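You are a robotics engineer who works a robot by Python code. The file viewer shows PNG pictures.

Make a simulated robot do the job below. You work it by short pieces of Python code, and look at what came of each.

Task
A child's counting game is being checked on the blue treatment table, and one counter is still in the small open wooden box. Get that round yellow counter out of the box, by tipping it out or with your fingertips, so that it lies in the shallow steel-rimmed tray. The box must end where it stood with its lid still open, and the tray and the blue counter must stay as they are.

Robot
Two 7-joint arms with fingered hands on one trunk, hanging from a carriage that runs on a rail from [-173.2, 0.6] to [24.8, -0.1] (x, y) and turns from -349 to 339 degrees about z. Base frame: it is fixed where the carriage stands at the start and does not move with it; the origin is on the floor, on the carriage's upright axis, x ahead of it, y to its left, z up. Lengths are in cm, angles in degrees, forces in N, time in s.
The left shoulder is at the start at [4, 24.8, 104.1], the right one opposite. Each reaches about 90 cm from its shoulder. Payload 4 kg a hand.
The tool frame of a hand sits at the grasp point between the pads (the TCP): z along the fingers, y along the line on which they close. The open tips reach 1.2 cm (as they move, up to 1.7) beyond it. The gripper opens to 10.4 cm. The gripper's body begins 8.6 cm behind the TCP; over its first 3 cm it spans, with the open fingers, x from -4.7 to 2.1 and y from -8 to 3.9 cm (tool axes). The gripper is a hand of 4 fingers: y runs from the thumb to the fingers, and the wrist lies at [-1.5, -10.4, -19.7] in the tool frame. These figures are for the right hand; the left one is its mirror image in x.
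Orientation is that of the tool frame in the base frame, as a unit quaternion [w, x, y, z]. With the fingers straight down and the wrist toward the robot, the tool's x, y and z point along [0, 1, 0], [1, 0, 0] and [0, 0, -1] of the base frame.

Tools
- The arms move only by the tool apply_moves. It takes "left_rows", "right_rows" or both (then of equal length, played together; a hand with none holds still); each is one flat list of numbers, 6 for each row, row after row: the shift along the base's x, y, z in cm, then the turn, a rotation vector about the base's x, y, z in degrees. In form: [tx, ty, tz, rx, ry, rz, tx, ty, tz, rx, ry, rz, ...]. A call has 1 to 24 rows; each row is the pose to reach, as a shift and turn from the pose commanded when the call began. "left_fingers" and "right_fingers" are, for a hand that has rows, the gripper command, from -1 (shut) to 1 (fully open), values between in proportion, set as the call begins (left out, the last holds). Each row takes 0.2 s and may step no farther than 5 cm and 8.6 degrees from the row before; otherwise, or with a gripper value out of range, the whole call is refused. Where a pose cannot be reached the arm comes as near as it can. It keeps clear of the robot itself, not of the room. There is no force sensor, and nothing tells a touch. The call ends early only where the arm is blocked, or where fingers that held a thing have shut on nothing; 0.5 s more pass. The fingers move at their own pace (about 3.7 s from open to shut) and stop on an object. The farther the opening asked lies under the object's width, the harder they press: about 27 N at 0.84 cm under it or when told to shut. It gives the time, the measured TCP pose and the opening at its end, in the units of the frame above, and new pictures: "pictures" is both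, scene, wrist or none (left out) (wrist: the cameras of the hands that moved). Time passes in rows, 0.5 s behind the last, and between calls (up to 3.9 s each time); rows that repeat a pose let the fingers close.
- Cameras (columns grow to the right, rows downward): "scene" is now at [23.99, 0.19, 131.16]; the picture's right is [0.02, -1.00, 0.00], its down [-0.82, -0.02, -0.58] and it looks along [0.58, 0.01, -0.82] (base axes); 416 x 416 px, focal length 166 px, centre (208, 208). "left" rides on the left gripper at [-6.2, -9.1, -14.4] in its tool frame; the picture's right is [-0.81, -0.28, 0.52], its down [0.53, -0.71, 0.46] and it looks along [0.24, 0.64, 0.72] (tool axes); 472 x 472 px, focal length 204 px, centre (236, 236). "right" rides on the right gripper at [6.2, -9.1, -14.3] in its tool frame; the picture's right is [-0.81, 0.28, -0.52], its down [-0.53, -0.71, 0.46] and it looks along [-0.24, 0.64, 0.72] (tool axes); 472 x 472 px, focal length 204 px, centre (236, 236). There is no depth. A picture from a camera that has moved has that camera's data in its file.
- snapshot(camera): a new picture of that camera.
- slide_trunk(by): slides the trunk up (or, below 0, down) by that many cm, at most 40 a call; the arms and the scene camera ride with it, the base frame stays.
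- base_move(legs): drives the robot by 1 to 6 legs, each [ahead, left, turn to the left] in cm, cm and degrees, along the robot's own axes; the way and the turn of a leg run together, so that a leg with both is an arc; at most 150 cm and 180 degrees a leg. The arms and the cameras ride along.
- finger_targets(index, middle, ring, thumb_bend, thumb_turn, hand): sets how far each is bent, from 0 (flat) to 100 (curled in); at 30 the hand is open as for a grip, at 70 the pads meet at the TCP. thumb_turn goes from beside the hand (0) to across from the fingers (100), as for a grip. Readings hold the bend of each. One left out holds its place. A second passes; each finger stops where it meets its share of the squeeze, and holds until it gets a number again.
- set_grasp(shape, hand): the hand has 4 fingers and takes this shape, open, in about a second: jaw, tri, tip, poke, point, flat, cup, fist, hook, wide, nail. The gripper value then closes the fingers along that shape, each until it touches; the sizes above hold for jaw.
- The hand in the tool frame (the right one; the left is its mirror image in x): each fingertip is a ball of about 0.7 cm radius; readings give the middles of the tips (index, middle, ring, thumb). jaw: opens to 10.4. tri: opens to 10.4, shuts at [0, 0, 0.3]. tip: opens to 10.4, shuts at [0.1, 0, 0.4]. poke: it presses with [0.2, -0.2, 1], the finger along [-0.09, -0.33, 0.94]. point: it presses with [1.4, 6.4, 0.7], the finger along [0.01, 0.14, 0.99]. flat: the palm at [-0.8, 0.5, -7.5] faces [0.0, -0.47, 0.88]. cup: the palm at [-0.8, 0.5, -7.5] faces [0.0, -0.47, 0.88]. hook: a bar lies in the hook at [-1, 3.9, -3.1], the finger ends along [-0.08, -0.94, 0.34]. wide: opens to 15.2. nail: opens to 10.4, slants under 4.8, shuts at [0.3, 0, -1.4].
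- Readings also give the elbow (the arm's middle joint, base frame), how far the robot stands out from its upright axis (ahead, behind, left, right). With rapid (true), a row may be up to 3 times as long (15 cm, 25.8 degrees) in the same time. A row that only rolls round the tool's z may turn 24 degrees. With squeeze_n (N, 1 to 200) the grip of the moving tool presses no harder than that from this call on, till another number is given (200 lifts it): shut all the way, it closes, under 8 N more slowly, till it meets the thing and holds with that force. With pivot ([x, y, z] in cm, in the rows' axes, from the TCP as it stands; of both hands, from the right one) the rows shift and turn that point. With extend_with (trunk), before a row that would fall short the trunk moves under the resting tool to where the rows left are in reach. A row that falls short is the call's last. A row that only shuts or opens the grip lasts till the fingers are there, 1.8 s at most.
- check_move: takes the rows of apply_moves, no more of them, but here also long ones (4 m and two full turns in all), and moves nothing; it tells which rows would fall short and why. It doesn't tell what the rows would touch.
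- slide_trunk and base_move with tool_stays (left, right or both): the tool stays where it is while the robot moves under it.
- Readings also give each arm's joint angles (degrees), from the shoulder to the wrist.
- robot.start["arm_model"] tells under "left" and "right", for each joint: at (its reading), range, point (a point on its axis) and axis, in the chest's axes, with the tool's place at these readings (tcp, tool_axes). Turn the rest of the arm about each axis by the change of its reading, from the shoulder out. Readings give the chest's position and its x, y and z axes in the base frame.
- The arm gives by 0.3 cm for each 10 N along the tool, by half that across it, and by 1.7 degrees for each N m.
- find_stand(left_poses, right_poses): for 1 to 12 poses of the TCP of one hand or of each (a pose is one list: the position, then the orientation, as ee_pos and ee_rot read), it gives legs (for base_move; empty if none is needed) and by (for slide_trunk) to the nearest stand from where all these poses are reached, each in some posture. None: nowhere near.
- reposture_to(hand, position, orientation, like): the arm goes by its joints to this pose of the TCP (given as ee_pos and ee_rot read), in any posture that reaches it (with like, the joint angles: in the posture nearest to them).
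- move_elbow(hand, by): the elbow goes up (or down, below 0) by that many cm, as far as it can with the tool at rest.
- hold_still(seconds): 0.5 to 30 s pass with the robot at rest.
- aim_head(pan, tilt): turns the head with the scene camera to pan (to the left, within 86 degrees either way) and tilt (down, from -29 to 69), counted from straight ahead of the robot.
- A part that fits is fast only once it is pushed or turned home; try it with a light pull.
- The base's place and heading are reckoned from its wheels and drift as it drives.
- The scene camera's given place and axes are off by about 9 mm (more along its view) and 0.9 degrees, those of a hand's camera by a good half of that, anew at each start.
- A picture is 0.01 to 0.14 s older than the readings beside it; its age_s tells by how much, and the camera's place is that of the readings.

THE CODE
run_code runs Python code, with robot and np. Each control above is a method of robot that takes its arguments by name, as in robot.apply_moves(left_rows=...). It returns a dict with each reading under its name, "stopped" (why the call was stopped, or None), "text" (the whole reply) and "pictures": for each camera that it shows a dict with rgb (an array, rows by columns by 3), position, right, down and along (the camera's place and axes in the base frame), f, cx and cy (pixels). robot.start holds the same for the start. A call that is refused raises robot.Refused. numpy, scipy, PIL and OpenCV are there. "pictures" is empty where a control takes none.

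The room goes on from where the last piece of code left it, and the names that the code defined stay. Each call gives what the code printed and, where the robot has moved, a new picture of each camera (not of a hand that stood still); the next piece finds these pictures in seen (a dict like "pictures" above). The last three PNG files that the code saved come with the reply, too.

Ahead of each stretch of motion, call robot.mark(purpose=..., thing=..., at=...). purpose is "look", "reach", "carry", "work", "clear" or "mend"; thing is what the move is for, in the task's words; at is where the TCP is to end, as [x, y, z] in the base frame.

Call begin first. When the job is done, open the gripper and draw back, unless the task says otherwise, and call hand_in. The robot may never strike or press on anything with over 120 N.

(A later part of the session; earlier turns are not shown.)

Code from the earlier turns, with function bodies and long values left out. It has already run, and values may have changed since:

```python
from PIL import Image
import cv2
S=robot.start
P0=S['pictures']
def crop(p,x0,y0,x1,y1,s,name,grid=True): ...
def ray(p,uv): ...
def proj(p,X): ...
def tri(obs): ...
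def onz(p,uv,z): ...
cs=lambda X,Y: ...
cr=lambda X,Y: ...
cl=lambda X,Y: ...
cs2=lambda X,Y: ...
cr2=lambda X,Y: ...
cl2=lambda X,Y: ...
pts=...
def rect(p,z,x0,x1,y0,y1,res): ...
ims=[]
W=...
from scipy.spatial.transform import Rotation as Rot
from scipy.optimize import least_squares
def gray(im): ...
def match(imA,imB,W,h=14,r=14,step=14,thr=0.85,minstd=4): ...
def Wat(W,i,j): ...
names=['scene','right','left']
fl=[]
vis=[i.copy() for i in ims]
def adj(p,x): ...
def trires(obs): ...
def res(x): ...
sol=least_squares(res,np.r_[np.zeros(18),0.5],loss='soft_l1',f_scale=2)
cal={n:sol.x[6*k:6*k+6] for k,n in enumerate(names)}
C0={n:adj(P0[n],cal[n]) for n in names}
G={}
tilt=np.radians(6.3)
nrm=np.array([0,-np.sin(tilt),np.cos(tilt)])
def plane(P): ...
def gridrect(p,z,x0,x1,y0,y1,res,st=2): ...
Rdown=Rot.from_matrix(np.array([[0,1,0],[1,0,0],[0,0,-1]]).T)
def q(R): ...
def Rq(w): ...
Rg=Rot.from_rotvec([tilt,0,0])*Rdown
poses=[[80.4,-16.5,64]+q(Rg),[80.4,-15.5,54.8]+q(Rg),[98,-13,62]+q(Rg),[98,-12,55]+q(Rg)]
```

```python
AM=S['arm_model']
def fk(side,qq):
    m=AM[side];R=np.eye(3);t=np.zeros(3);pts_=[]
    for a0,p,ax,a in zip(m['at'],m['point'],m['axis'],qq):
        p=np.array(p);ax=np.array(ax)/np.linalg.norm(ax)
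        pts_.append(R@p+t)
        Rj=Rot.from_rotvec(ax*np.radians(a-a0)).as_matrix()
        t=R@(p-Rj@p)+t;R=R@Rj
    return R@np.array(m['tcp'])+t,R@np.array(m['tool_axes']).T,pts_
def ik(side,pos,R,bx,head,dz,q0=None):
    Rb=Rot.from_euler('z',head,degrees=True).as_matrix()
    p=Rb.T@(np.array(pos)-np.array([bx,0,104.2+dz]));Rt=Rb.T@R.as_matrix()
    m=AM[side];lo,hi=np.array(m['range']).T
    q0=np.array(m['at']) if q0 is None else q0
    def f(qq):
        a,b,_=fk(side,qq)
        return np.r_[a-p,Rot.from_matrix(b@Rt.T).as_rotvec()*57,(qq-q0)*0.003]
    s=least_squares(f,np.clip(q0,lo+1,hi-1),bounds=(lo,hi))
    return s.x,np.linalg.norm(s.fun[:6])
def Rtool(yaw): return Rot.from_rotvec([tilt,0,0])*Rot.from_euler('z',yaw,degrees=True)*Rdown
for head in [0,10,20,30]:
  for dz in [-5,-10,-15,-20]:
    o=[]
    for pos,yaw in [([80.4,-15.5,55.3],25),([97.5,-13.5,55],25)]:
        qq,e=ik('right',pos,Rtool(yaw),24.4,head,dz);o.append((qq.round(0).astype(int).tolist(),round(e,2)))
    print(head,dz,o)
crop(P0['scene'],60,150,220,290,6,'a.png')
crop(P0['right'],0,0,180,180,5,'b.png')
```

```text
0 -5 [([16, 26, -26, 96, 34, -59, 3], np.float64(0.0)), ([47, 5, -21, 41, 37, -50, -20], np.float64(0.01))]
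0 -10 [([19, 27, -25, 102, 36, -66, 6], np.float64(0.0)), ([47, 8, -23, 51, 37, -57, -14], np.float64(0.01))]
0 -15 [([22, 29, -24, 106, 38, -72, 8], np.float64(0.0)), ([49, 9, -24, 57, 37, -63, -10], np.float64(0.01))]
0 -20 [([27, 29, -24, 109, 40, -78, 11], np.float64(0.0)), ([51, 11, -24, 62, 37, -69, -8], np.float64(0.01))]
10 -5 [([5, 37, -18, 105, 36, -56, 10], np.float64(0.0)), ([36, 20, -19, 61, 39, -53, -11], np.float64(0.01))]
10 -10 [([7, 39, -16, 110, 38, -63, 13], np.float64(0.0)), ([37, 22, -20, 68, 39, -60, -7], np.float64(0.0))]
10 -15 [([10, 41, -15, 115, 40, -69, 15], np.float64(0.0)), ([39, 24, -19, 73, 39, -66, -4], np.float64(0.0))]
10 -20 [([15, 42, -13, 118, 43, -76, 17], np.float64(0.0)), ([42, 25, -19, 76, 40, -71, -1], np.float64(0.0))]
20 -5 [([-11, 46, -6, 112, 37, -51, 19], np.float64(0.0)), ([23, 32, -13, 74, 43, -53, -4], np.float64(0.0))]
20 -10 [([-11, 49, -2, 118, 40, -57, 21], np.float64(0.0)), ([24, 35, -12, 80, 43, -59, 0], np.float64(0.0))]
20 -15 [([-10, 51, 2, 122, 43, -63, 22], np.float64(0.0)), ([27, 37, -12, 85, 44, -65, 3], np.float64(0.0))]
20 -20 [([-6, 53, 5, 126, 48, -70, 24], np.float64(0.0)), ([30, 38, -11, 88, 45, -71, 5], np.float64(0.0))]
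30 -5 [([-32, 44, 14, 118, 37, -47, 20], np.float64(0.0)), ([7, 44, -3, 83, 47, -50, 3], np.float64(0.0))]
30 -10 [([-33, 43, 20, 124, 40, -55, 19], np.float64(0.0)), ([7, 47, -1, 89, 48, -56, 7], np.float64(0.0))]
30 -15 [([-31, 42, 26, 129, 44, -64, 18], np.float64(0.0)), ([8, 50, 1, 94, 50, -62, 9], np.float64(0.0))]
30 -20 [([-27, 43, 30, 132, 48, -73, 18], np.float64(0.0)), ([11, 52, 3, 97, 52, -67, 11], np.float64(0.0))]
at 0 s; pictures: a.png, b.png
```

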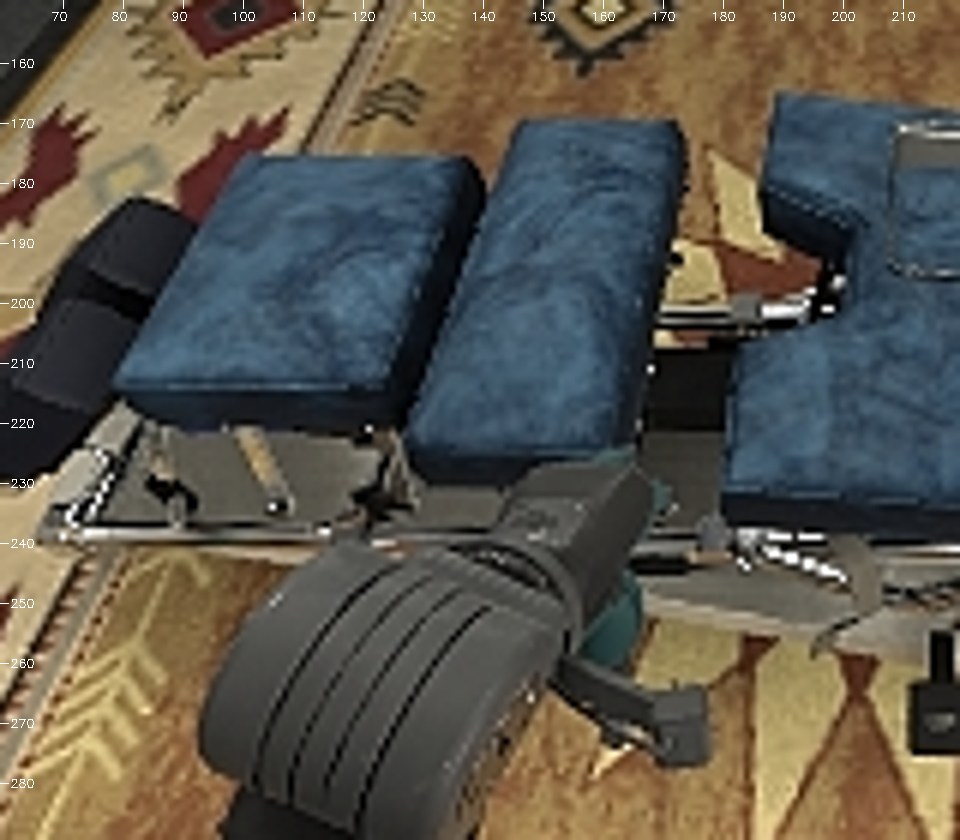

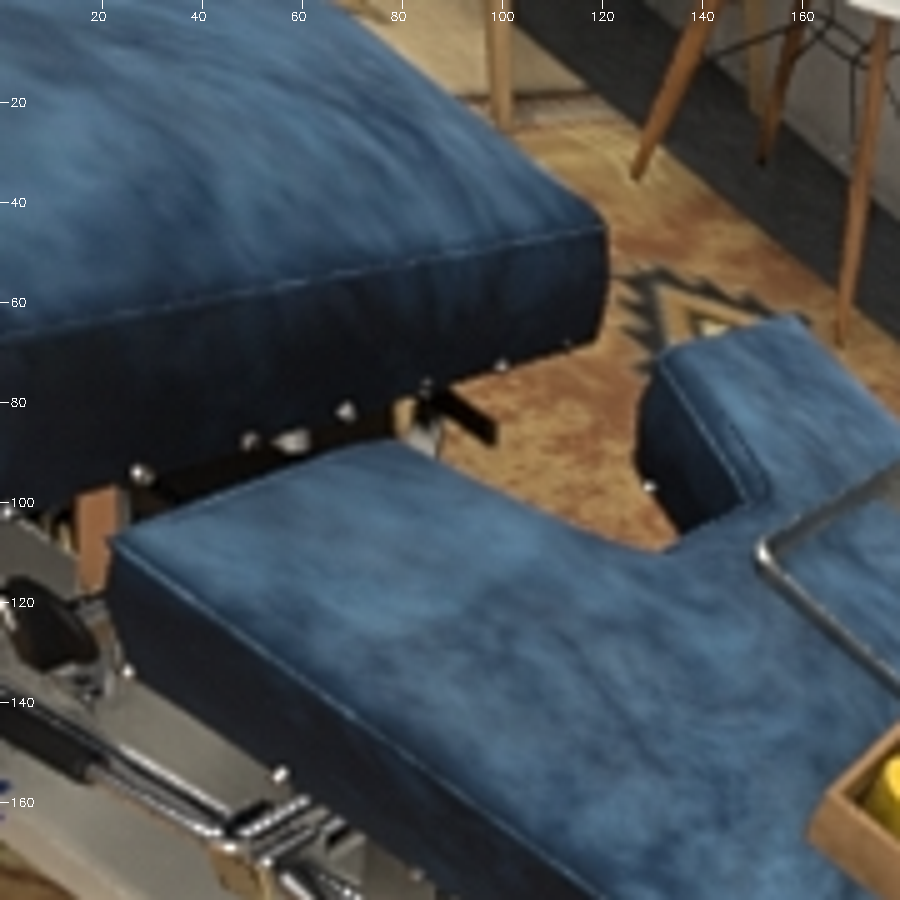

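```python
print(tri([(C0['scene'],(60+675/6,150+122/6)),(C0['right'],(603/5,226/5))]))
robot.mark(purpose='reach',thing='round yellow counter',at=[80.4,-15.6,55.3])
r=robot.base_move(legs=[[24.4,-0.08,0]])
print(r['text'])
if not r['stopped']:
    r=robot.slide_trunk(by=-10)
    print(r['text'])
```

```text
(array([114.6431309 ,  26.08197046,  52.22831198]), [array([ 0., -0.]), array([-0.,  0.])])
time: 2.4
left_ee_pos: [68.36, 12.75, 82.12]
left_ee_rot: [0.0, 0.706, 0.709, 0.0]
left_grip_width: 10.36
left_shape: jaw
left_bend: [30.0, 30.0, 30.0, 30.0, 97.0]
left_fingertips: [[-0.62, 5.79, 0.32], [1.16, 5.91, 0.39], [2.84, 5.99, -0.01], [0.02, -5.82, 0.2]]
left_joint angles: [17.5, 6.6, -23.3, 134.9, -2.1, -114.4, 23.2]
left_elbow: [40.74, 27.73, 74.0]
right_ee_pos: [66.35, -32.24, 80.88]
right_ee_rot: [0.0, 0.705, 0.709, 0.0]
right_grip_width: 10.36
right_shape: jaw
right_bend: [30.0, 30.0, 30.0, 30.0, 97.0]
right_fingertips: [[0.62, 5.8, 0.26], [-1.17, 5.84, 0.43], [-2.77, 5.94, -0.03], [0.01, -5.9, 0.16]]
right_joint angles: [-7.0, 57.6, 9.8, 139.6, 46.0, -85.3, 35.8]
right_elbow: [29.27, -52.52, 87.01]
trunk travel left (down, up): [-24.3, 52.0]
robot x, y, heading: [24.27, -0.06, 0.2]
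stands out: [51.8, 9.4, 34.3, 60.8]
chest position: [24.2, -0.17, 104.09]
chest axes: [[1.0, 0.0047, -0.0002], [-0.0047, 1.0, 0.0], [0.0002, 0.0, 1.0]]
head pan, tilt: [1.4, 54.6]
time: 4.2
left_ee_pos: [68.43, 12.75, 72.19]
left_ee_rot: [0.001, 0.706, 0.709, 0.001]
left_grip_width: 10.36
left_shape: jaw
left_bend: [30.0, 30.0, 30.0, 30.0, 97.0]
left_fingertips: [[-0.62, 5.79, 0.32], [1.16, 5.91, 0.39], [2.84, 5.99, -0.01], [0.02, -5.82, 0.2]]
left_joint angles: [17.6, 6.5, -23.3, 134.8, -2.0, -114.4, 23.2]
left_elbow: [40.55, 27.47, 64.1]
right_ee_pos: [66.41, -32.19, 71.04]
right_ee_rot: [0.0, 0.705, 0.709, 0.0]
right_grip_width: 10.36
right_shape: jaw
right_bend: [30.0, 30.0, 30.0, 30.0, 97.0]
right_fingertips: [[0.62, 5.8, 0.26], [-1.17, 5.84, 0.43], [-2.77, 5.94, -0.03], [0.01, -5.9, 0.16]]
right_joint angles: [-7.0, 57.4, 9.9, 139.6, 46.0, -85.4, 35.7]
right_elbow: [29.53, -52.3, 76.87]
trunk travel left (down, up): [-14.3, 62.0]
robot x, y, heading: [24.29, -0.06, 0.2]
stands out: [51.9, 9.4, 34.2, 60.8]
chest position: [24.21, -0.09, 94.1]
chest axes: [[1.0, 0.0047, 0.0002], [-0.0047, 1.0, -0.0001], [-0.0002, 0.0001, 1.0]]
head pan, tilt: [1.4, 54.6]
at 4 s; pictures: scene, right, left
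```

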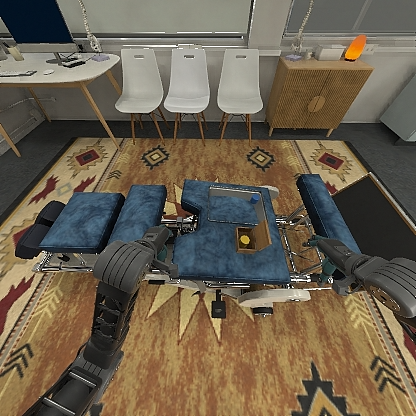

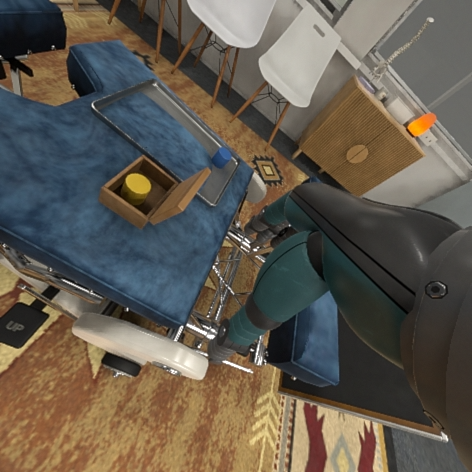

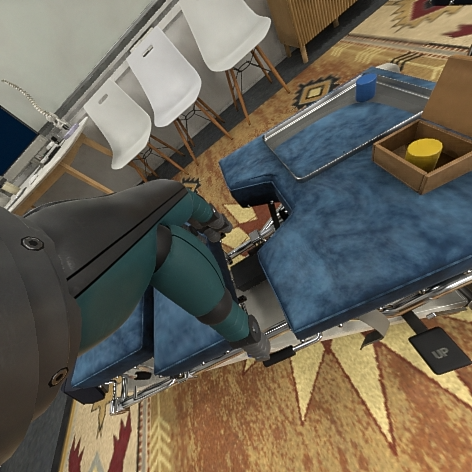

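```python
P1={k:dict(v) for k,v in seen.items()}
C1={n:adj(P1[n],cal[n]) for n in names}
for n in names: print(n,np.round(P1[n]['position'],2),{k:proj(C1[n],G[k]).round(1).tolist() for k in ['ytop','NL','btop']})
crop(P1['scene'],200,180,280,260,12,'a.png')
crop(P1['right'],95,140,240,235,8,'b.png')
crop(P1['left'],345,50,472,200,8,'c.png')
```

```text
scene [ 48.29   0.26 121.22] {'ytop': [244.9, 240.1], 'NL': [238.0, 250.2], 'btop': [255.9, 197.6]}
right [ 57.32 -26.16  85.45] {'ytop': [138.0, 183.4], 'NL': [100.6, 188.3], 'btop': [224.1, 154.1]}
left [59.26  6.43 86.55] {'ytop': [424.2, 147.7], 'NL': [427.0, 178.4], 'btop': [366.4, 79.0]}
at 4 s; pictures: a.png, b.png, c.png
```

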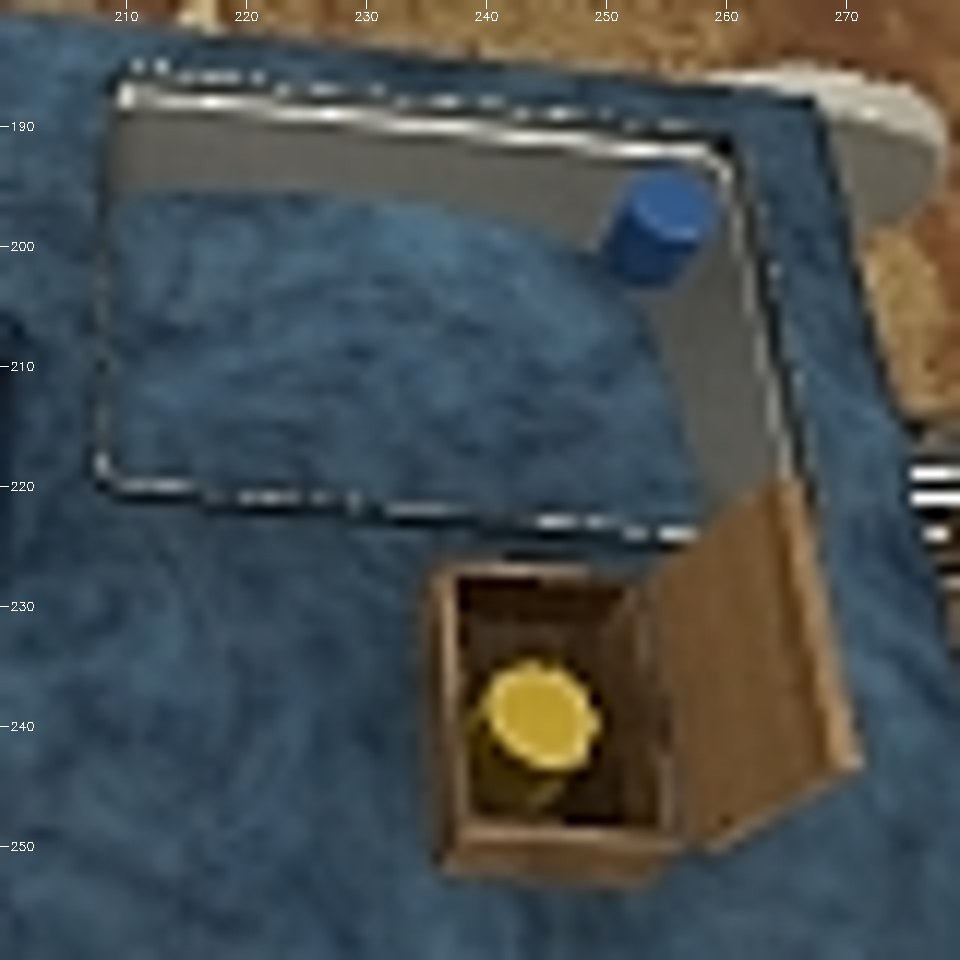

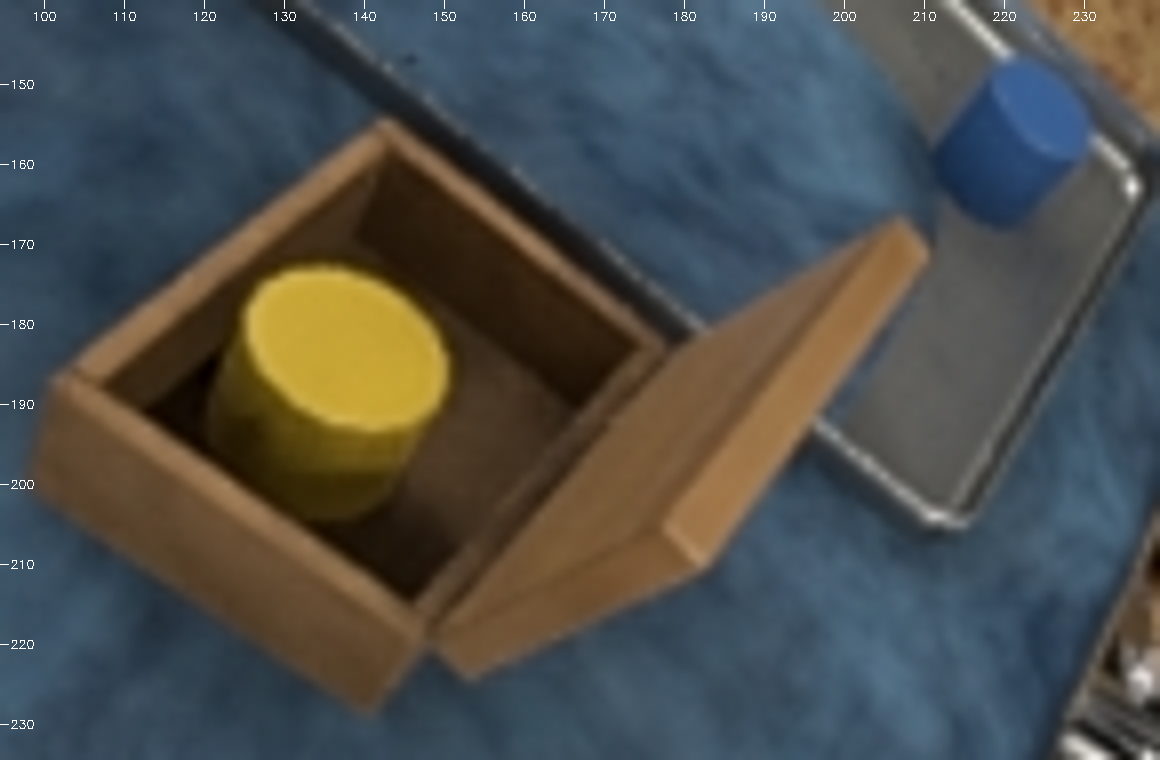

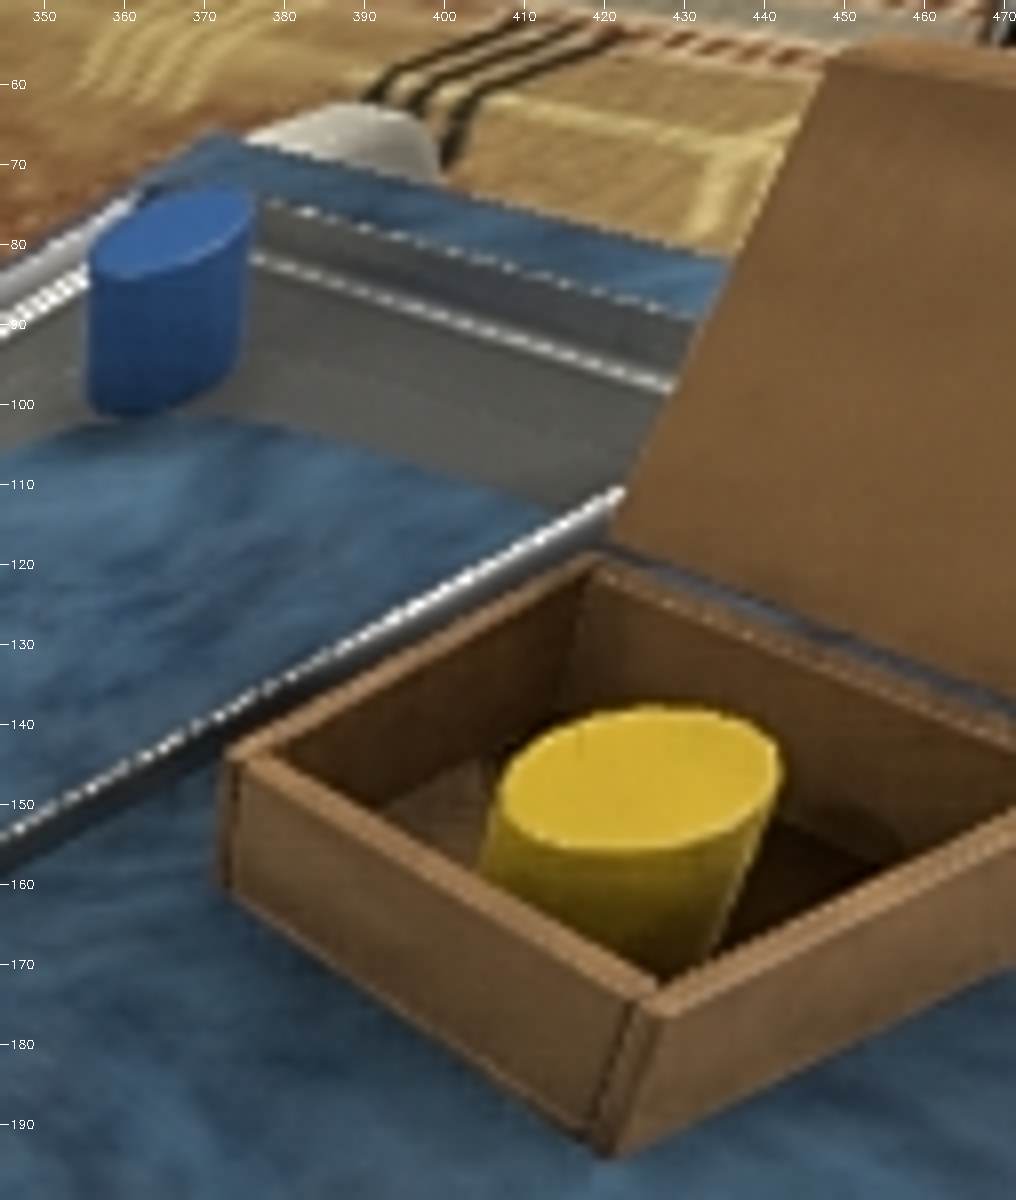

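```python
s1=lambda X,Y:(200+X/12,180+Y/12)
r1=lambda X,Y:(95+X/8,140+Y/8)
l1=lambda X,Y:(345+X/8,50+Y/8)
pts1={
'ytop':(s1(542,716),r1(347,347),l1(640,778)),
'NL':(s1(452,838),r1(55,378),l1(664,1020)),
'NLi':(s1(468,822),r1(100,388),l1(660,987)),
'FL':(s1(440,562),r1(386,118),l1(224,750)),
'FLi':(s1(456,577),r1(391,150),l1(268,754)),
'NR':(s1(678,848),r1(422,637),None),
'FRi':(None,r1(646,348),l1(590,570)),
'NLb':(s1(438,876),r1(28,478),l1(610,1162)),
'FLb':(None,None,None),
'lidN':(s1(835,765),r1(665,530),None),
'lidF':(s1(780,482),r1(898,214),l1(828,58)),
'btop':(s1(672,205),r1(1040,107),l1(173,231)),
'bbot':(s1(645,255),r1(982,180),l1(165,372)),
}
G1={}
for k,v in pts1.items():
    o=[(C1[c],u) for c,u in zip(names,v) if u is not None]
    if len(o)<2: continue
    X,e=tri(o);G1[k]=X
    print(k,X.round(2),e)
def circ(c,rad,n=nrm,N=60):
    a=np.linspace(0,2*np.pi,N);u=np.cross([0,1,0],n);u/=np.linalg.norm(u);v=np.cross(n,u)
    return np.array(c)+rad*(np.outer(np.cos(a),u)+np.outer(np.sin(a),v))
def over(p,x0,y0,x1,y1,s,name,lines,dots=()):
    crop(p,x0,y0,x1,y1,s,name);a=np.array(Image.open(name))
    for L in lines:
        uv=(proj(p,np.array(L))-[x0,y0])*s
        cv2.polylines(a,[np.round(uv).astype(np.int32)],False,(0,255,0),1,cv2.LINE_AA)
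    for d in dots:
        uv=(proj(p,np.array(d))-[x0,y0])*s;cv2.circle(a,tuple(int(t) for t in uv),3,(255,0,0),-1)
    Image.fromarray(a).save(name)
L=[circ(G1['ytop'],2),circ(G1['ytop']-4*nrm,2),circ(G1['btop'],2),circ(G1['btop']-4*nrm,2)]
over(C1['right'],95,140,240,235,8,'b.png',L);over(C1['left'],345,50,472,200,8,'c.png',L)
```

```text
ytop [ 80.46 -15.75  56.1 ] [array([-0.1,  0.3]), array([ 0.4, -0.1]), array([-0.5, -0.4])]
NL [ 76.07 -12.42  55.8 ] [array([0.4, 0.1]), array([-0.8,  0.1]), array([-1.4, -0.1])]
NLi [ 76.7  -13.    55.58] [array([0.2, 0.2]), array([-0. , -0.3]), array([-0.8,  0.2])]
FL [ 86.89 -12.58  55.87] [array([-0.2,  0. ]), array([0.2, 0.2]), array([ 0.1, -0.3])]
FLi [ 86.33 -13.13  55.66] [array([-0.3,  0.1]), array([0.3, 0.3]), array([ 0.1, -0.6])]
NR [ 76.37 -20.35  54.51] [array([-0.1,  0.1]), array([ 0.4, -0.2])]
FRi [ 86.44 -19.97  54.81] [array([-0.1,  0.2]), array([-0.1, -0.2])]
NLb [ 76.01 -12.14  52.22] [array([-0.3,  0.2]), array([0.2, 0.4]), array([ 0. , -0.9])]
lidN [ 76.35 -23.62  61.87] [array([-0.1,  0.1]), array([ 0.5, -0.2])]
lidF [ 86.93 -23.54  62.18] [array([-0.3, -0.2]), array([-0.2,  0.7]), array([ 0.9, -1.1])]
btop [105.42 -24.28  54.71] [array([0. , 0.1]), array([-0.2,  0.4]), array([-0.5, -0.6])]
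bbot [105.63 -23.95  50.86] [array([-0.1,  0.2]), array([-0.2,  0.6]), array([-0.6, -0.9])]
at 4 s; pictures: b.png, c.png
```

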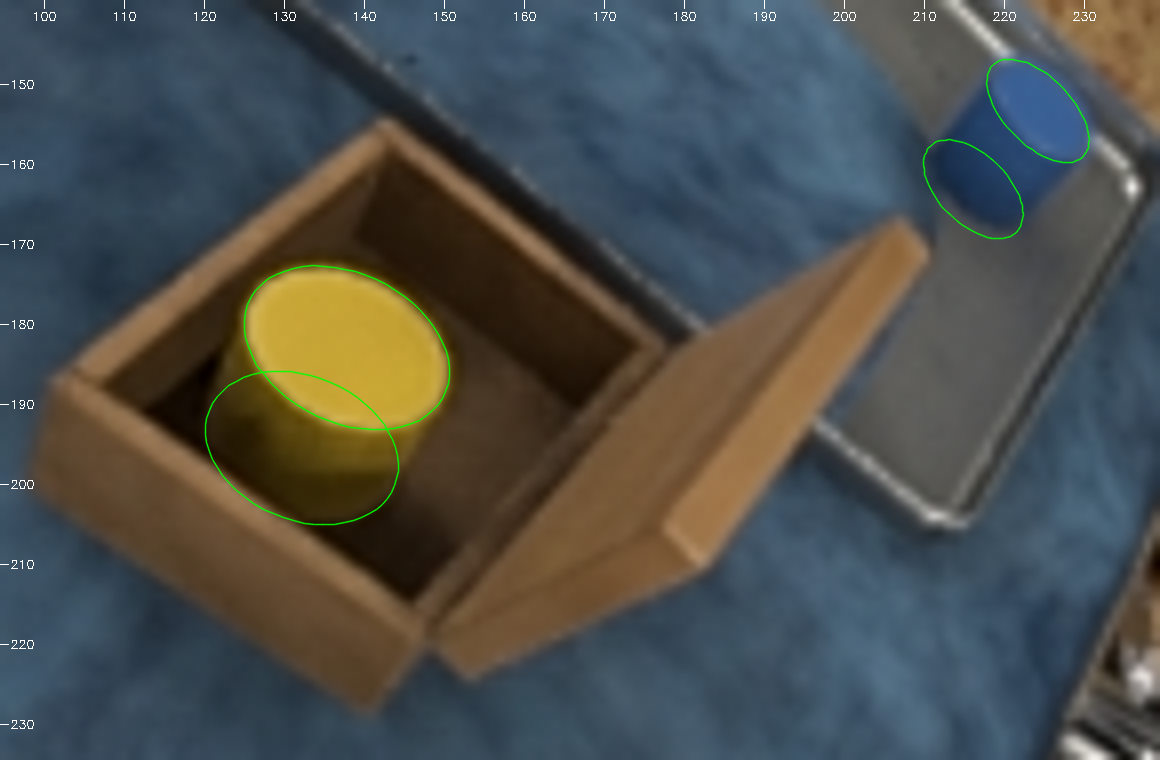

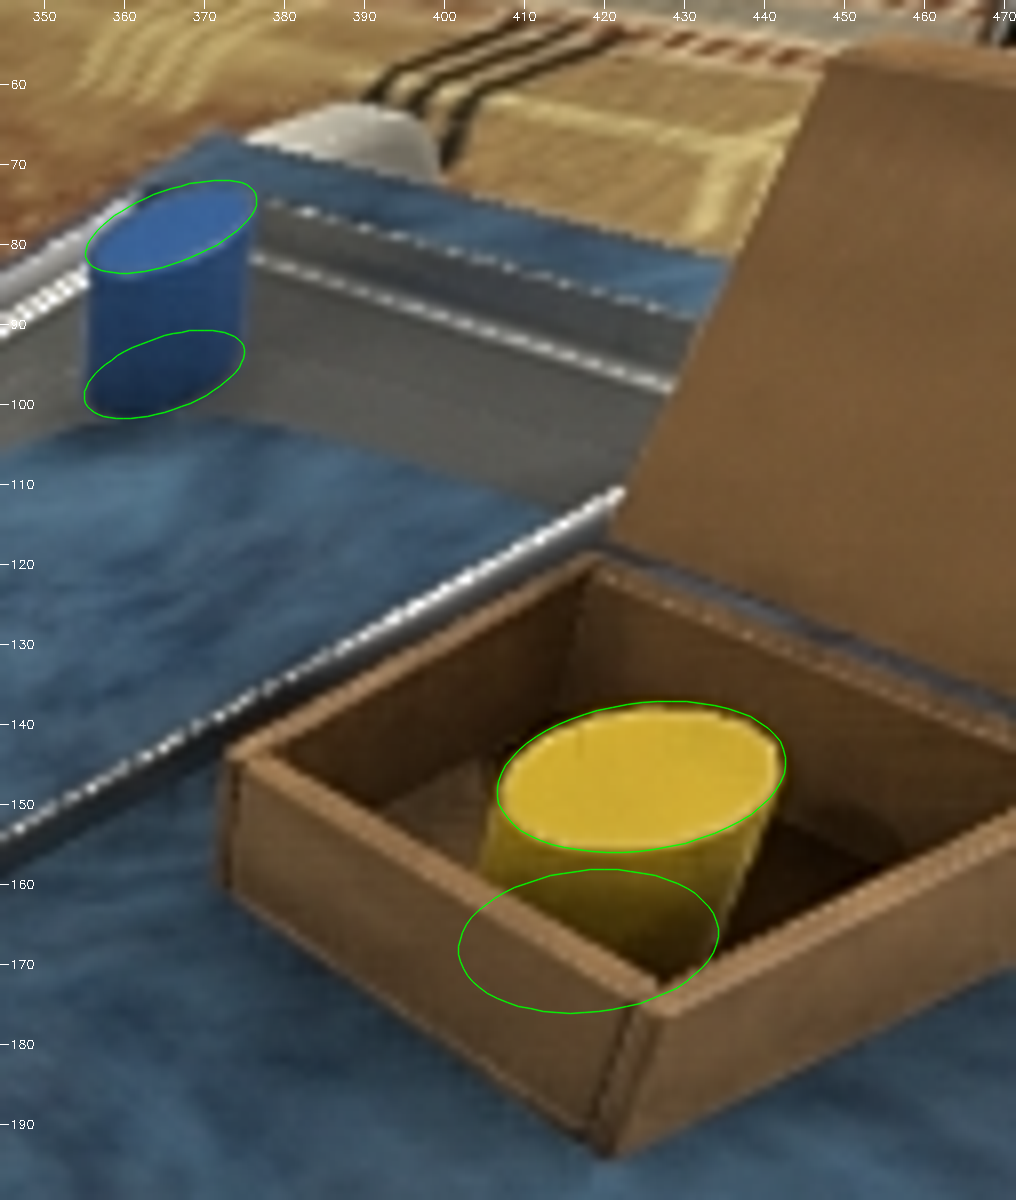

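```python
r=robot.set_grasp(shape='tri',hand='right')
def show(r):
    for k in ['stopped','time','right_ee_pos','right_ee_rot','right_grip_width','right_bend','right_fingertips','right_joint angles','right_elbow','chest position']: print(k,r[k])
show(r)
```

```text
stopped None
time 5.1
right_ee_pos [66.41, -32.08, 71.0]
right_ee_rot [0.0, 0.705, 0.709, 0.0]
right_grip_width 10.24
right_bend [31.0, 30.0, 92.0, 30.0, 97.0]
right_fingertips [[0.83, 5.84, 0.25], [-0.84, 5.91, 0.47], [-2.54, -0.63, -4.93], [0.01, -5.9, 0.16]]
right_joint angles [-7.0, 57.4, 9.9, 139.6, 45.9, -85.3, 35.7]
right_elbow [29.38, -52.6, 77.14]
chest position [24.19, -0.09, 94.09]
at 5 s; pictures: scene
```

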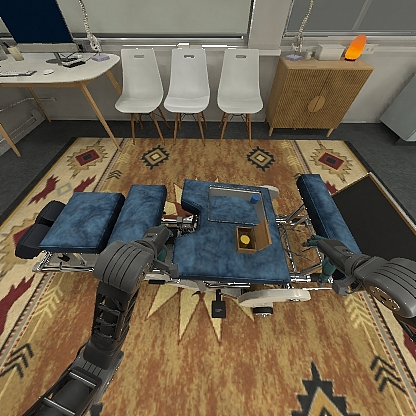

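```python
cur_p=np.array([66.40,-32.15,71.0]);cur_R=Rq(r['right_ee_rot'])
def bez(ctrl,t):
    c=[np.array(x,float) for x in ctrl]
    while len(c)>1: c=[(1-t)*a+t*b for a,b in zip(c[:-1],c[1:])]
    return c[0]
def mkrows(ctrl,Rt,n,ease=0.7):
    rv=(Rt*cur_R.inv()).as_rotvec(degrees=True);rows=[]
    for i in range(1,n+1):
        t=i/n;s=(1-ease)*t+ease*(3*t*t-2*t**3)
        rows.append(np.r_[bez([cur_p]+ctrl,s)-cur_p,rv*s])
    return np.array(rows)
def go(rows,**kw):
    global cur_p,cur_R
    r=robot.apply_moves(right_rows=[float(x) for x in rows.ravel()],**kw)
    cur_p=cur_p+rows[-1,:3];cur_R=Rot.from_rotvec(rows[-1,3:],degrees=True)*cur_R
    show(r);print('cmd',cur_p.round(2),np.round(q(cur_R),3));return r
Rg=Rtool(20)
pre=G1['ytop']+4.0*nrm
rows=mkrows([[71,-24,71.5],G1['ytop']+14*nrm],Rg,13)
print((rows[:,:3]+cur_p).round(1))
c=robot.check_move(right_rows=[float(x) for x in rows.ravel()]);print(c['text'])
rv=rows[-1,3:]
later=np.array([np.r_[np.array(p)-cur_p,rv] for p in [pre,G1['ytop'],G1['ytop']+7*nrm,[98,-13.5,62],[98,-13,55.8]]])
print(robot.check_move(right_rows=[float(x) for x in later.ravel()])['text'])
print({k:v for k,v in c.items() if k!='pictures'})
```

```text
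[[ 66.7 -31.6  71. ]
 [ 67.3 -30.7  71.1]
 [ 68.  -29.5  71.1]
 [ 69.  -28.2  71.1]
 [ 70.2 -26.7  71.1]
 [ 71.5 -25.1  71. ]
 [ 73.  -23.6  70.9]
 [ 74.5 -22.1  70.8]
 [ 76.  -20.7  70.6]
 [ 77.5 -19.5  70.4]
 [ 78.8 -18.5  70.3]
 [ 79.8 -17.8  70.1]
 [ 80.5 -17.3  70. ]]
every row is in reach
right fingertips at the last pose, as now bent (base frame): [[85.6, -14.6, 69.9], [86.3, -16.1, 69.7], [80.7, -20.5, 74.6], [74.9, -19.3, 69.5]]
every row is in reach
right fingertips at the last pose, as now bent (base frame): [[103.2, -10.3, 55.7], [103.9, -11.8, 55.4], [98.2, -16.2, 60.4], [92.5, -15.0, 55.3]]
{'stopped': None, 'text': 'every row is in reach\nright fingertips at the last pose, as now bent (base frame): [[85.6, -14.6, 69.9], [86.3, -16.1, 69.7], [80.7, -20.5, 74.6], [74.9, -19.3, 69.5]]', 'every row is in reach': '', 'right fingertips at the last pose, as now bent (base frame)': [[85.6, -14.6, 69.9], [86.3, -16.1, 69.7], [80.7, -20.5, 74.6], [74.9, -19.3, 69.5]]}
at 5 s; pictures: scene
```

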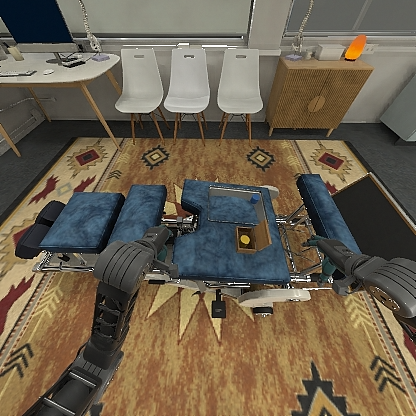

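```python
rows=mkrows([[70.5,-23,70.5],G1['ytop']+12.5*nrm,pre],Rg,13)
lid=np.array([[x,-20.5-3.3*t,54.6+7.6*t] for x in np.linspace(76.2,87,23) for t in np.linspace(0,1,12)])
dm=[]
for w in rows:
    R=Rot.from_rotvec(w[3:],degrees=True)*cur_R
    hp=R.apply([[0.8,5.8,0.3],[-0.8,5.9,0.5],[-0.8,3,1],[0,-3,1],[0,-5.9,0.2],[-4,2,-2],[-4.7,3,-6],[-3,-6,-10]])+cur_p+w[:3]
    dm.append(np.linalg.norm(hp[:,None]-lid[None],axis=-1).min())
print(np.round(dm,1))
assert min(dm)>2.5
robot.mark(purpose='reach',thing='round yellow counter',at=[80.5,-15.7,55.9])
r=go(rows,right_fingers=-0.09)
```

```text
[11.2 10.1  8.8  7.9  6.6  6.   5.9  5.8  5.4  4.6  4.2  4.   3.8]
stopped None
time 8.3
right_ee_pos [80.36, -16.21, 59.8]
right_ee_rot [-0.03, 0.571, 0.819, 0.044]
right_grip_width 4.81
right_bend [52.0, 52.0, 95.0, 51.0, 100.0]
right_fingertips [[0.88, 3.13, 0.35], [-0.88, 3.09, 0.42], [-2.5, -0.73, -5.58], [-0.05, -3.25, 0.31]]
right_joint angles [25.4, 35.4, -31.5, 106.7, 37.9, -68.6, 19.3]
right_elbow [42.59, -42.23, 70.63]
chest position [24.19, -0.09, 94.09]
cmd [ 80.46 -16.19  60.07] [-0.032  0.573  0.818  0.045]
at 8 s; pictures: scene, right
```

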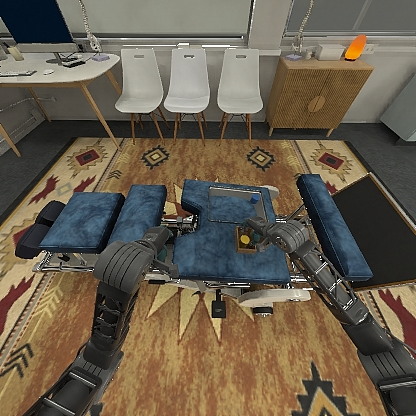

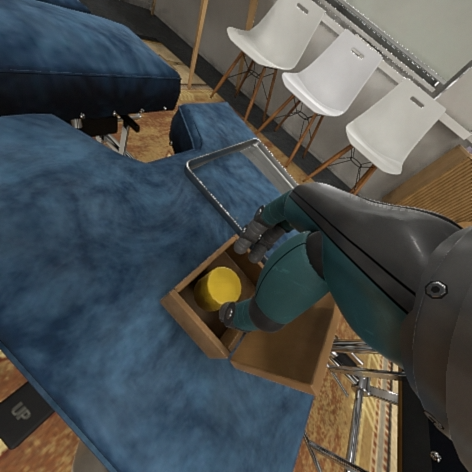

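```python
def snap(c):
    s=robot.snapshot(camera=c);return s['pictures'][c]
P2={'scene':dict(seen['scene']),'right':dict(seen['right']),'left':snap('left')}
C2={n:adj(P2[n],cal[n]) for n in names}
def tips(r): return Rq(r['right_ee_rot']).apply(np.array(r['right_fingertips']))+r['right_ee_pos']
T=tips(r);print(T.round(2))
def ball(p,c,rad=0.7):
    d=np.array(c)-p['position'];return circ(c,rad,d/np.linalg.norm(d))
boxi=[G1['NLi'],G1['FLi'],G1['FRi'],G1['NLi']+G1['FRi']-G1['FLi'],G1['NLi']]
for n,box,s,f in [('right',(155,200,315,370),6,'a.png'),('left',(342,30,472,200),6,'b.png'),('scene',(220,205,290,265),14,'c.png')]:
    L=[circ(G1['ytop'],1.95),boxi]+[ball(C2[n],T[i]) for i in (0,1,3)]
    over(C2[n],*box,s,f,L)
```

```text
[[ 82.99 -14.28  59.66]
 [ 83.56 -15.92  59.41]
 [ 80.53 -19.39  65.07]
 [ 77.33 -17.34  59.36]]
at 8 s; pictures: a.png, b.png, c.png
```

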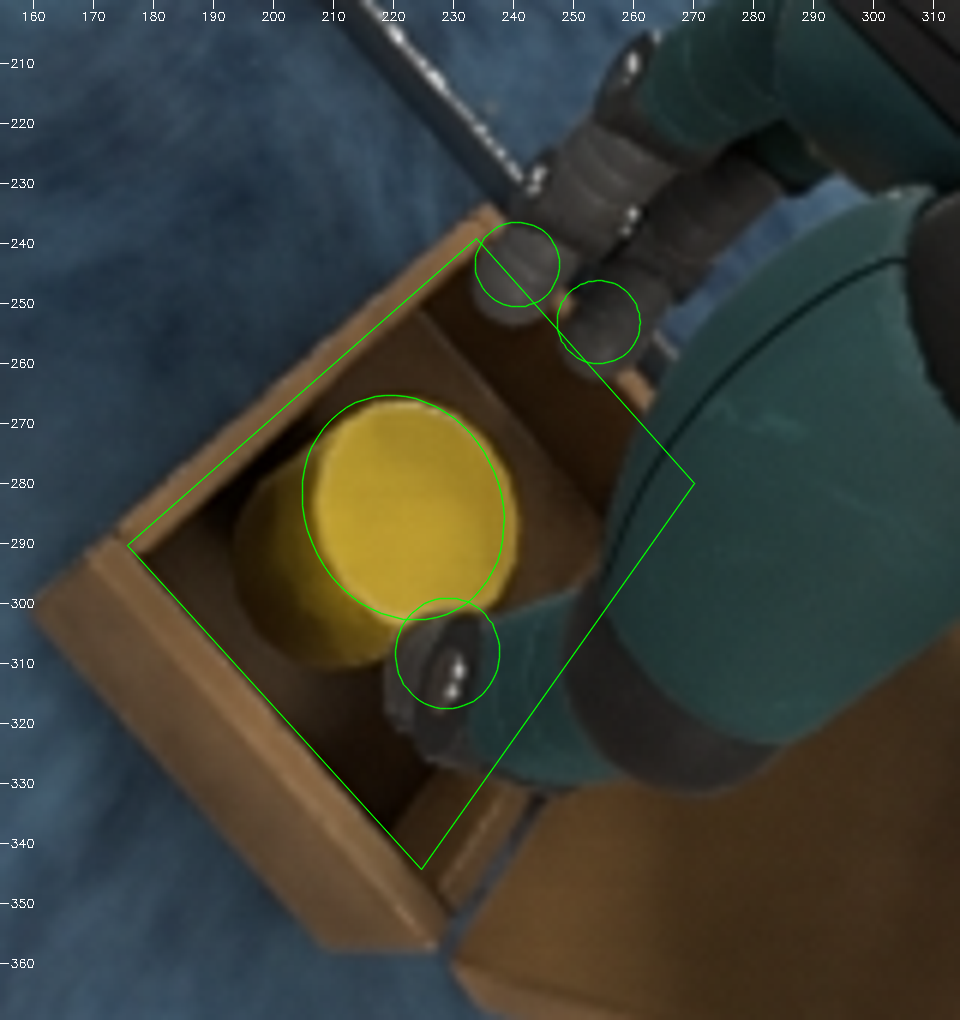

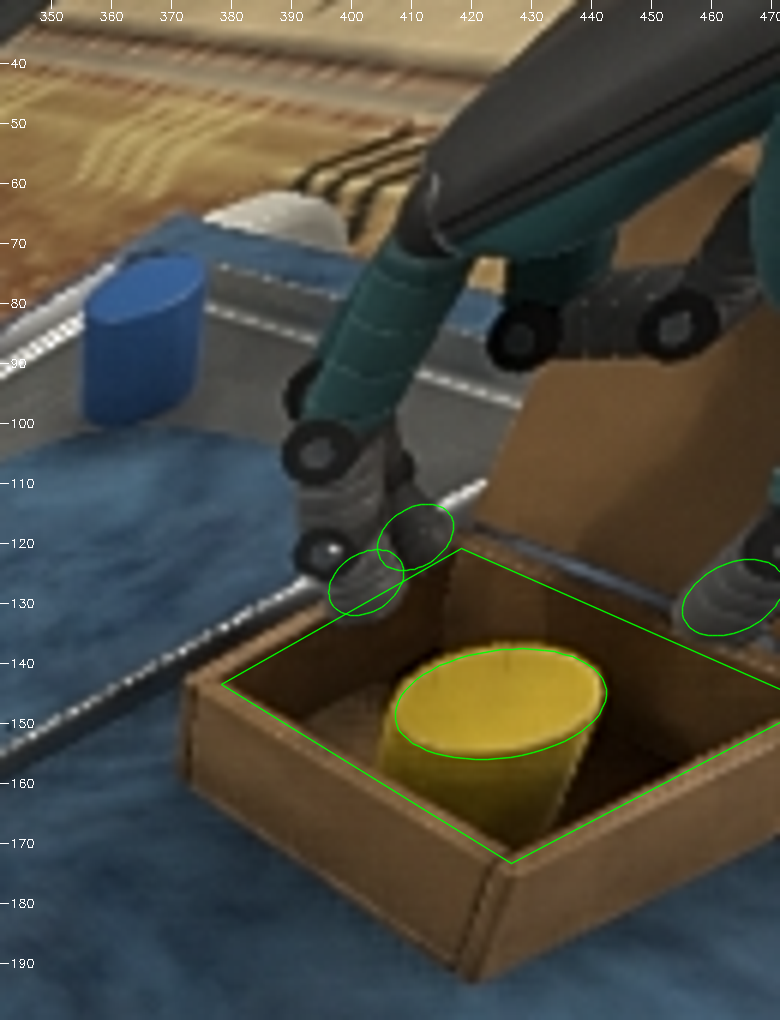

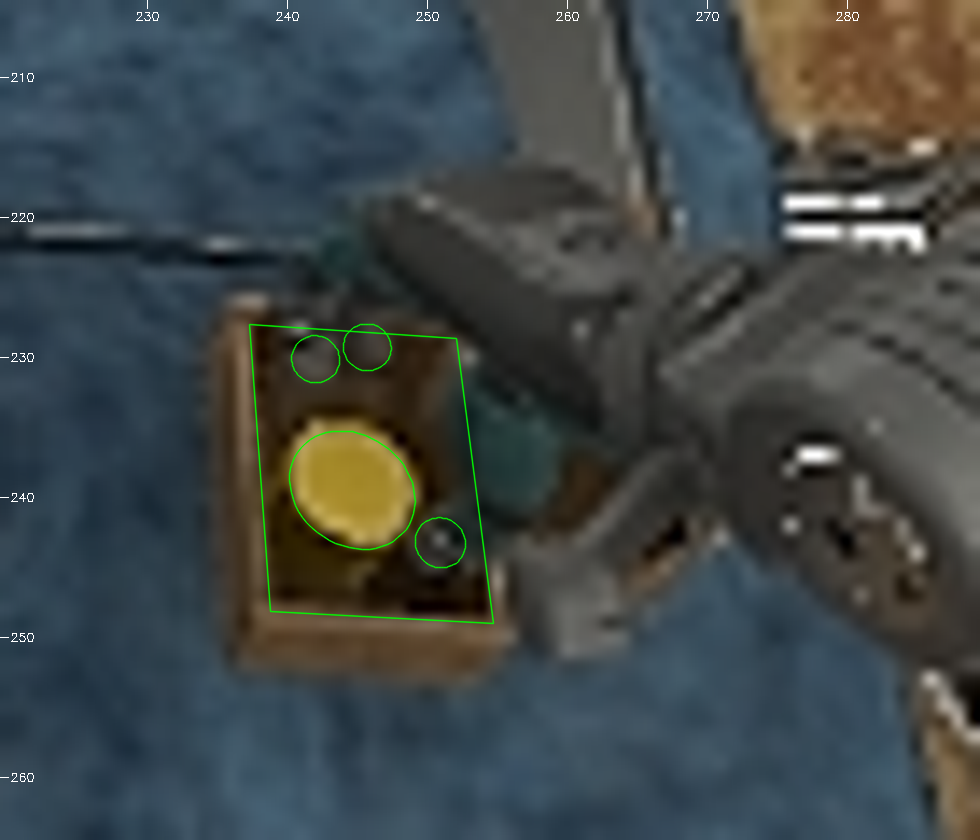

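```python
r2=lambda X,Y:(155+X/6,200+Y/6)
l2=lambda X,Y:(342+X/6,30+Y/6)
pts2={'ytop':(r2(415,513),l2(499,699)),'idx':(r2(515,280),l2(364,588)),'mid':(r2(598,336),l2(414,543)),'NLi':(r2(137,555),l2(511,860)),'FLi':(r2(487,236),l2(222,682))}
G2={}
for k,v in pts2.items():
    X,e=tri([(C2[c],u) for c,u in zip(['right','left'],v)]);G2[k]=X;print(k,X.round(2),e)
Rm=Rq(r['right_ee_rot']);pm=np.array(r['right_ee_pos'])
for k in G2: print(k,Rm.inv().apply(G2[k]-pm).round(2))
off=((G2['idx']-T[0])+(G2['mid']-T[1]))/2;print(off.round(2))
crop(P2['right'],205,215,285,335,9,'a.png');crop(P2['left'],382,85,472,165,11,'b.png')
```

```text
ytop [ 80.59 -15.98  55.91] [array([ 0.3, -0.4]), array([0.2, 0.2])]
idx [ 83.15 -14.43  59.25] [array([ 0.4, -0.4]), array([0.2, 0.3])]
mid [ 83.74 -16.12  59.  ] [array([ 0.2, -0.2]), array([0.1, 0.2])]
NLi [ 76.83 -13.19  55.38] [array([ 0.3, -0.4]), array([0.3, 0.2])]
FLi [ 86.5  -13.25  55.63] [array([-0.5,  0.5]), array([-0.3, -0.5])]
ytop [-0.25  0.15  3.89]
idx [0.64 3.21 0.74]
mid [-1.16  3.18  0.81]
NLi [ 3.6  -2.44  4.71]
FLi [0.22 6.62 4.46]
[ 0.17 -0.17 -0.41]
at 8 s; pictures: a.png, b.png
```

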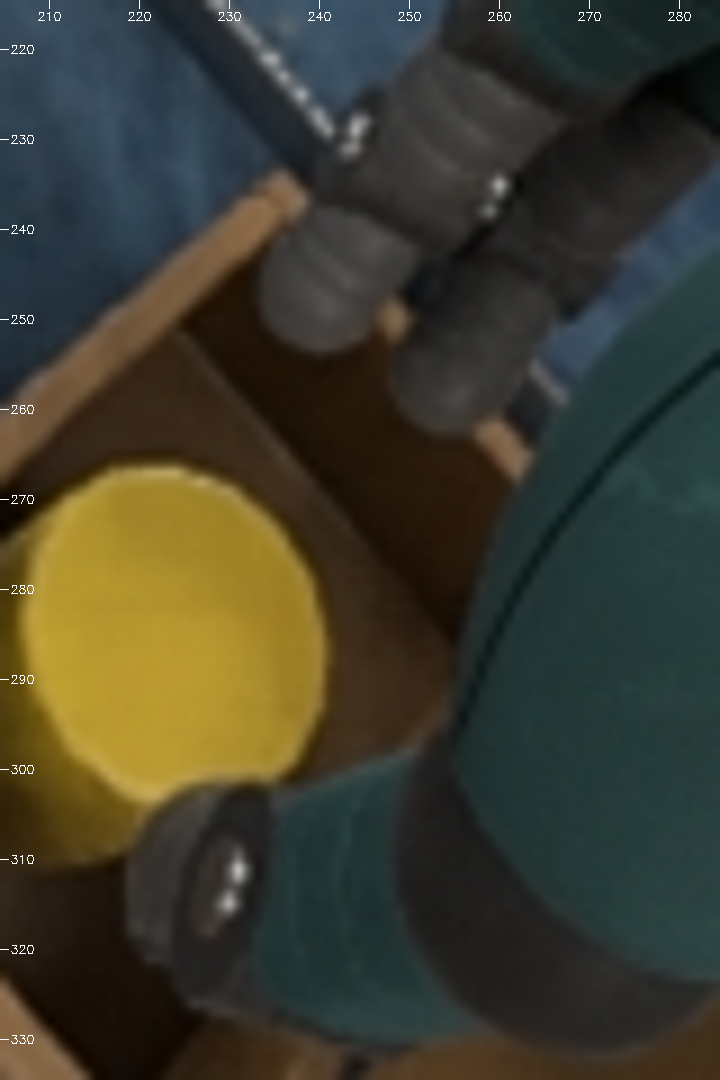

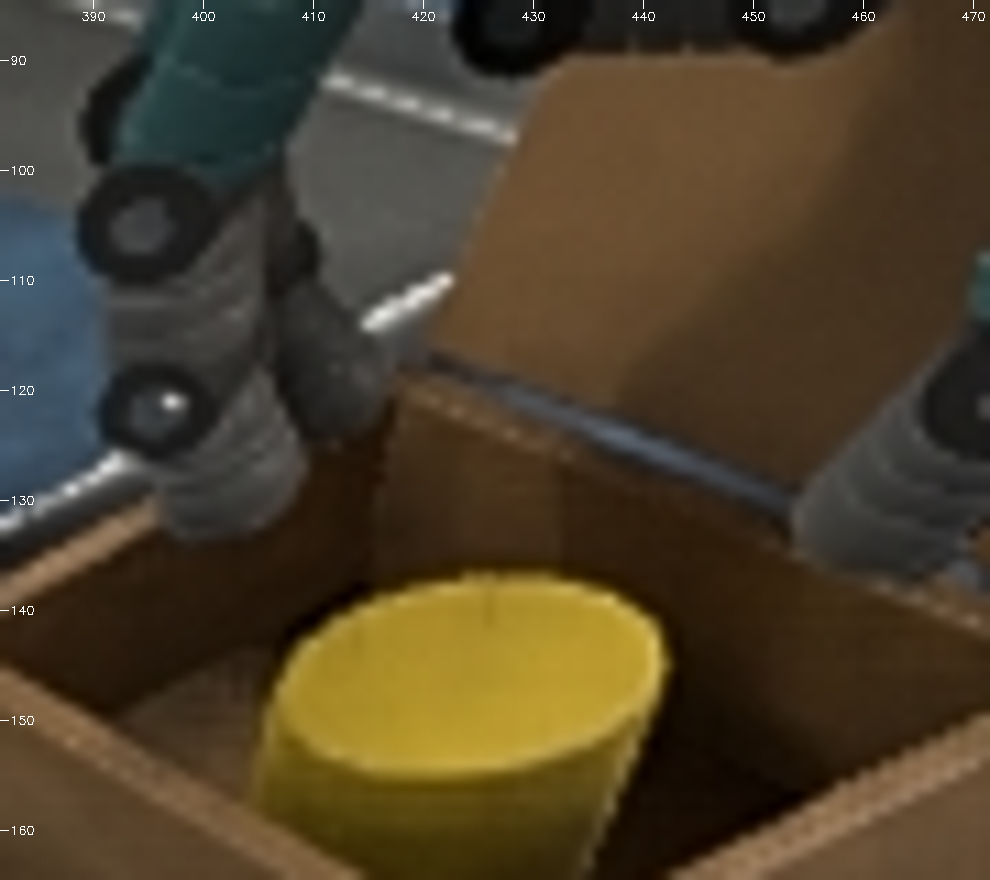

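```python
tg=cur_p-4.1*nrm+np.array([0.25,-0.08,0])
robot.mark(purpose='reach',thing='round yellow counter',at=[float(x) for x in tg])
r=go(mkrows([tg+2.8*nrm,tg],cur_R,5))
P3={'right':snap('right'),'left':snap('left')}
crop(P3['right'],165,165,335,345,5,'a.png');crop(P3['left'],362,90,472,200,8,'b.png')
```

```text
stopped None
time 9.8
right_ee_pos [80.72, -15.83, 55.83]
right_ee_rot [-0.031, 0.572, 0.818, 0.044]
right_grip_width 4.8
right_bend [52.0, 52.0, 95.0, 51.0, 100.0]
right_fingertips [[0.88, 3.13, 0.35], [-0.88, 3.09, 0.42], [-2.5, -0.73, -5.58], [-0.05, -3.25, 0.31]]
right_joint angles [23.4, 33.9, -33.0, 102.5, 35.7, -63.5, 18.0]
right_elbow [42.04, -41.31, 69.69]
chest position [24.2, -0.09, 94.09]
cmd [ 80.71 -15.82  56.  ] [-0.032  0.573  0.818  0.045]
at 10 s; pictures: scene, right, a.png, b.png
```

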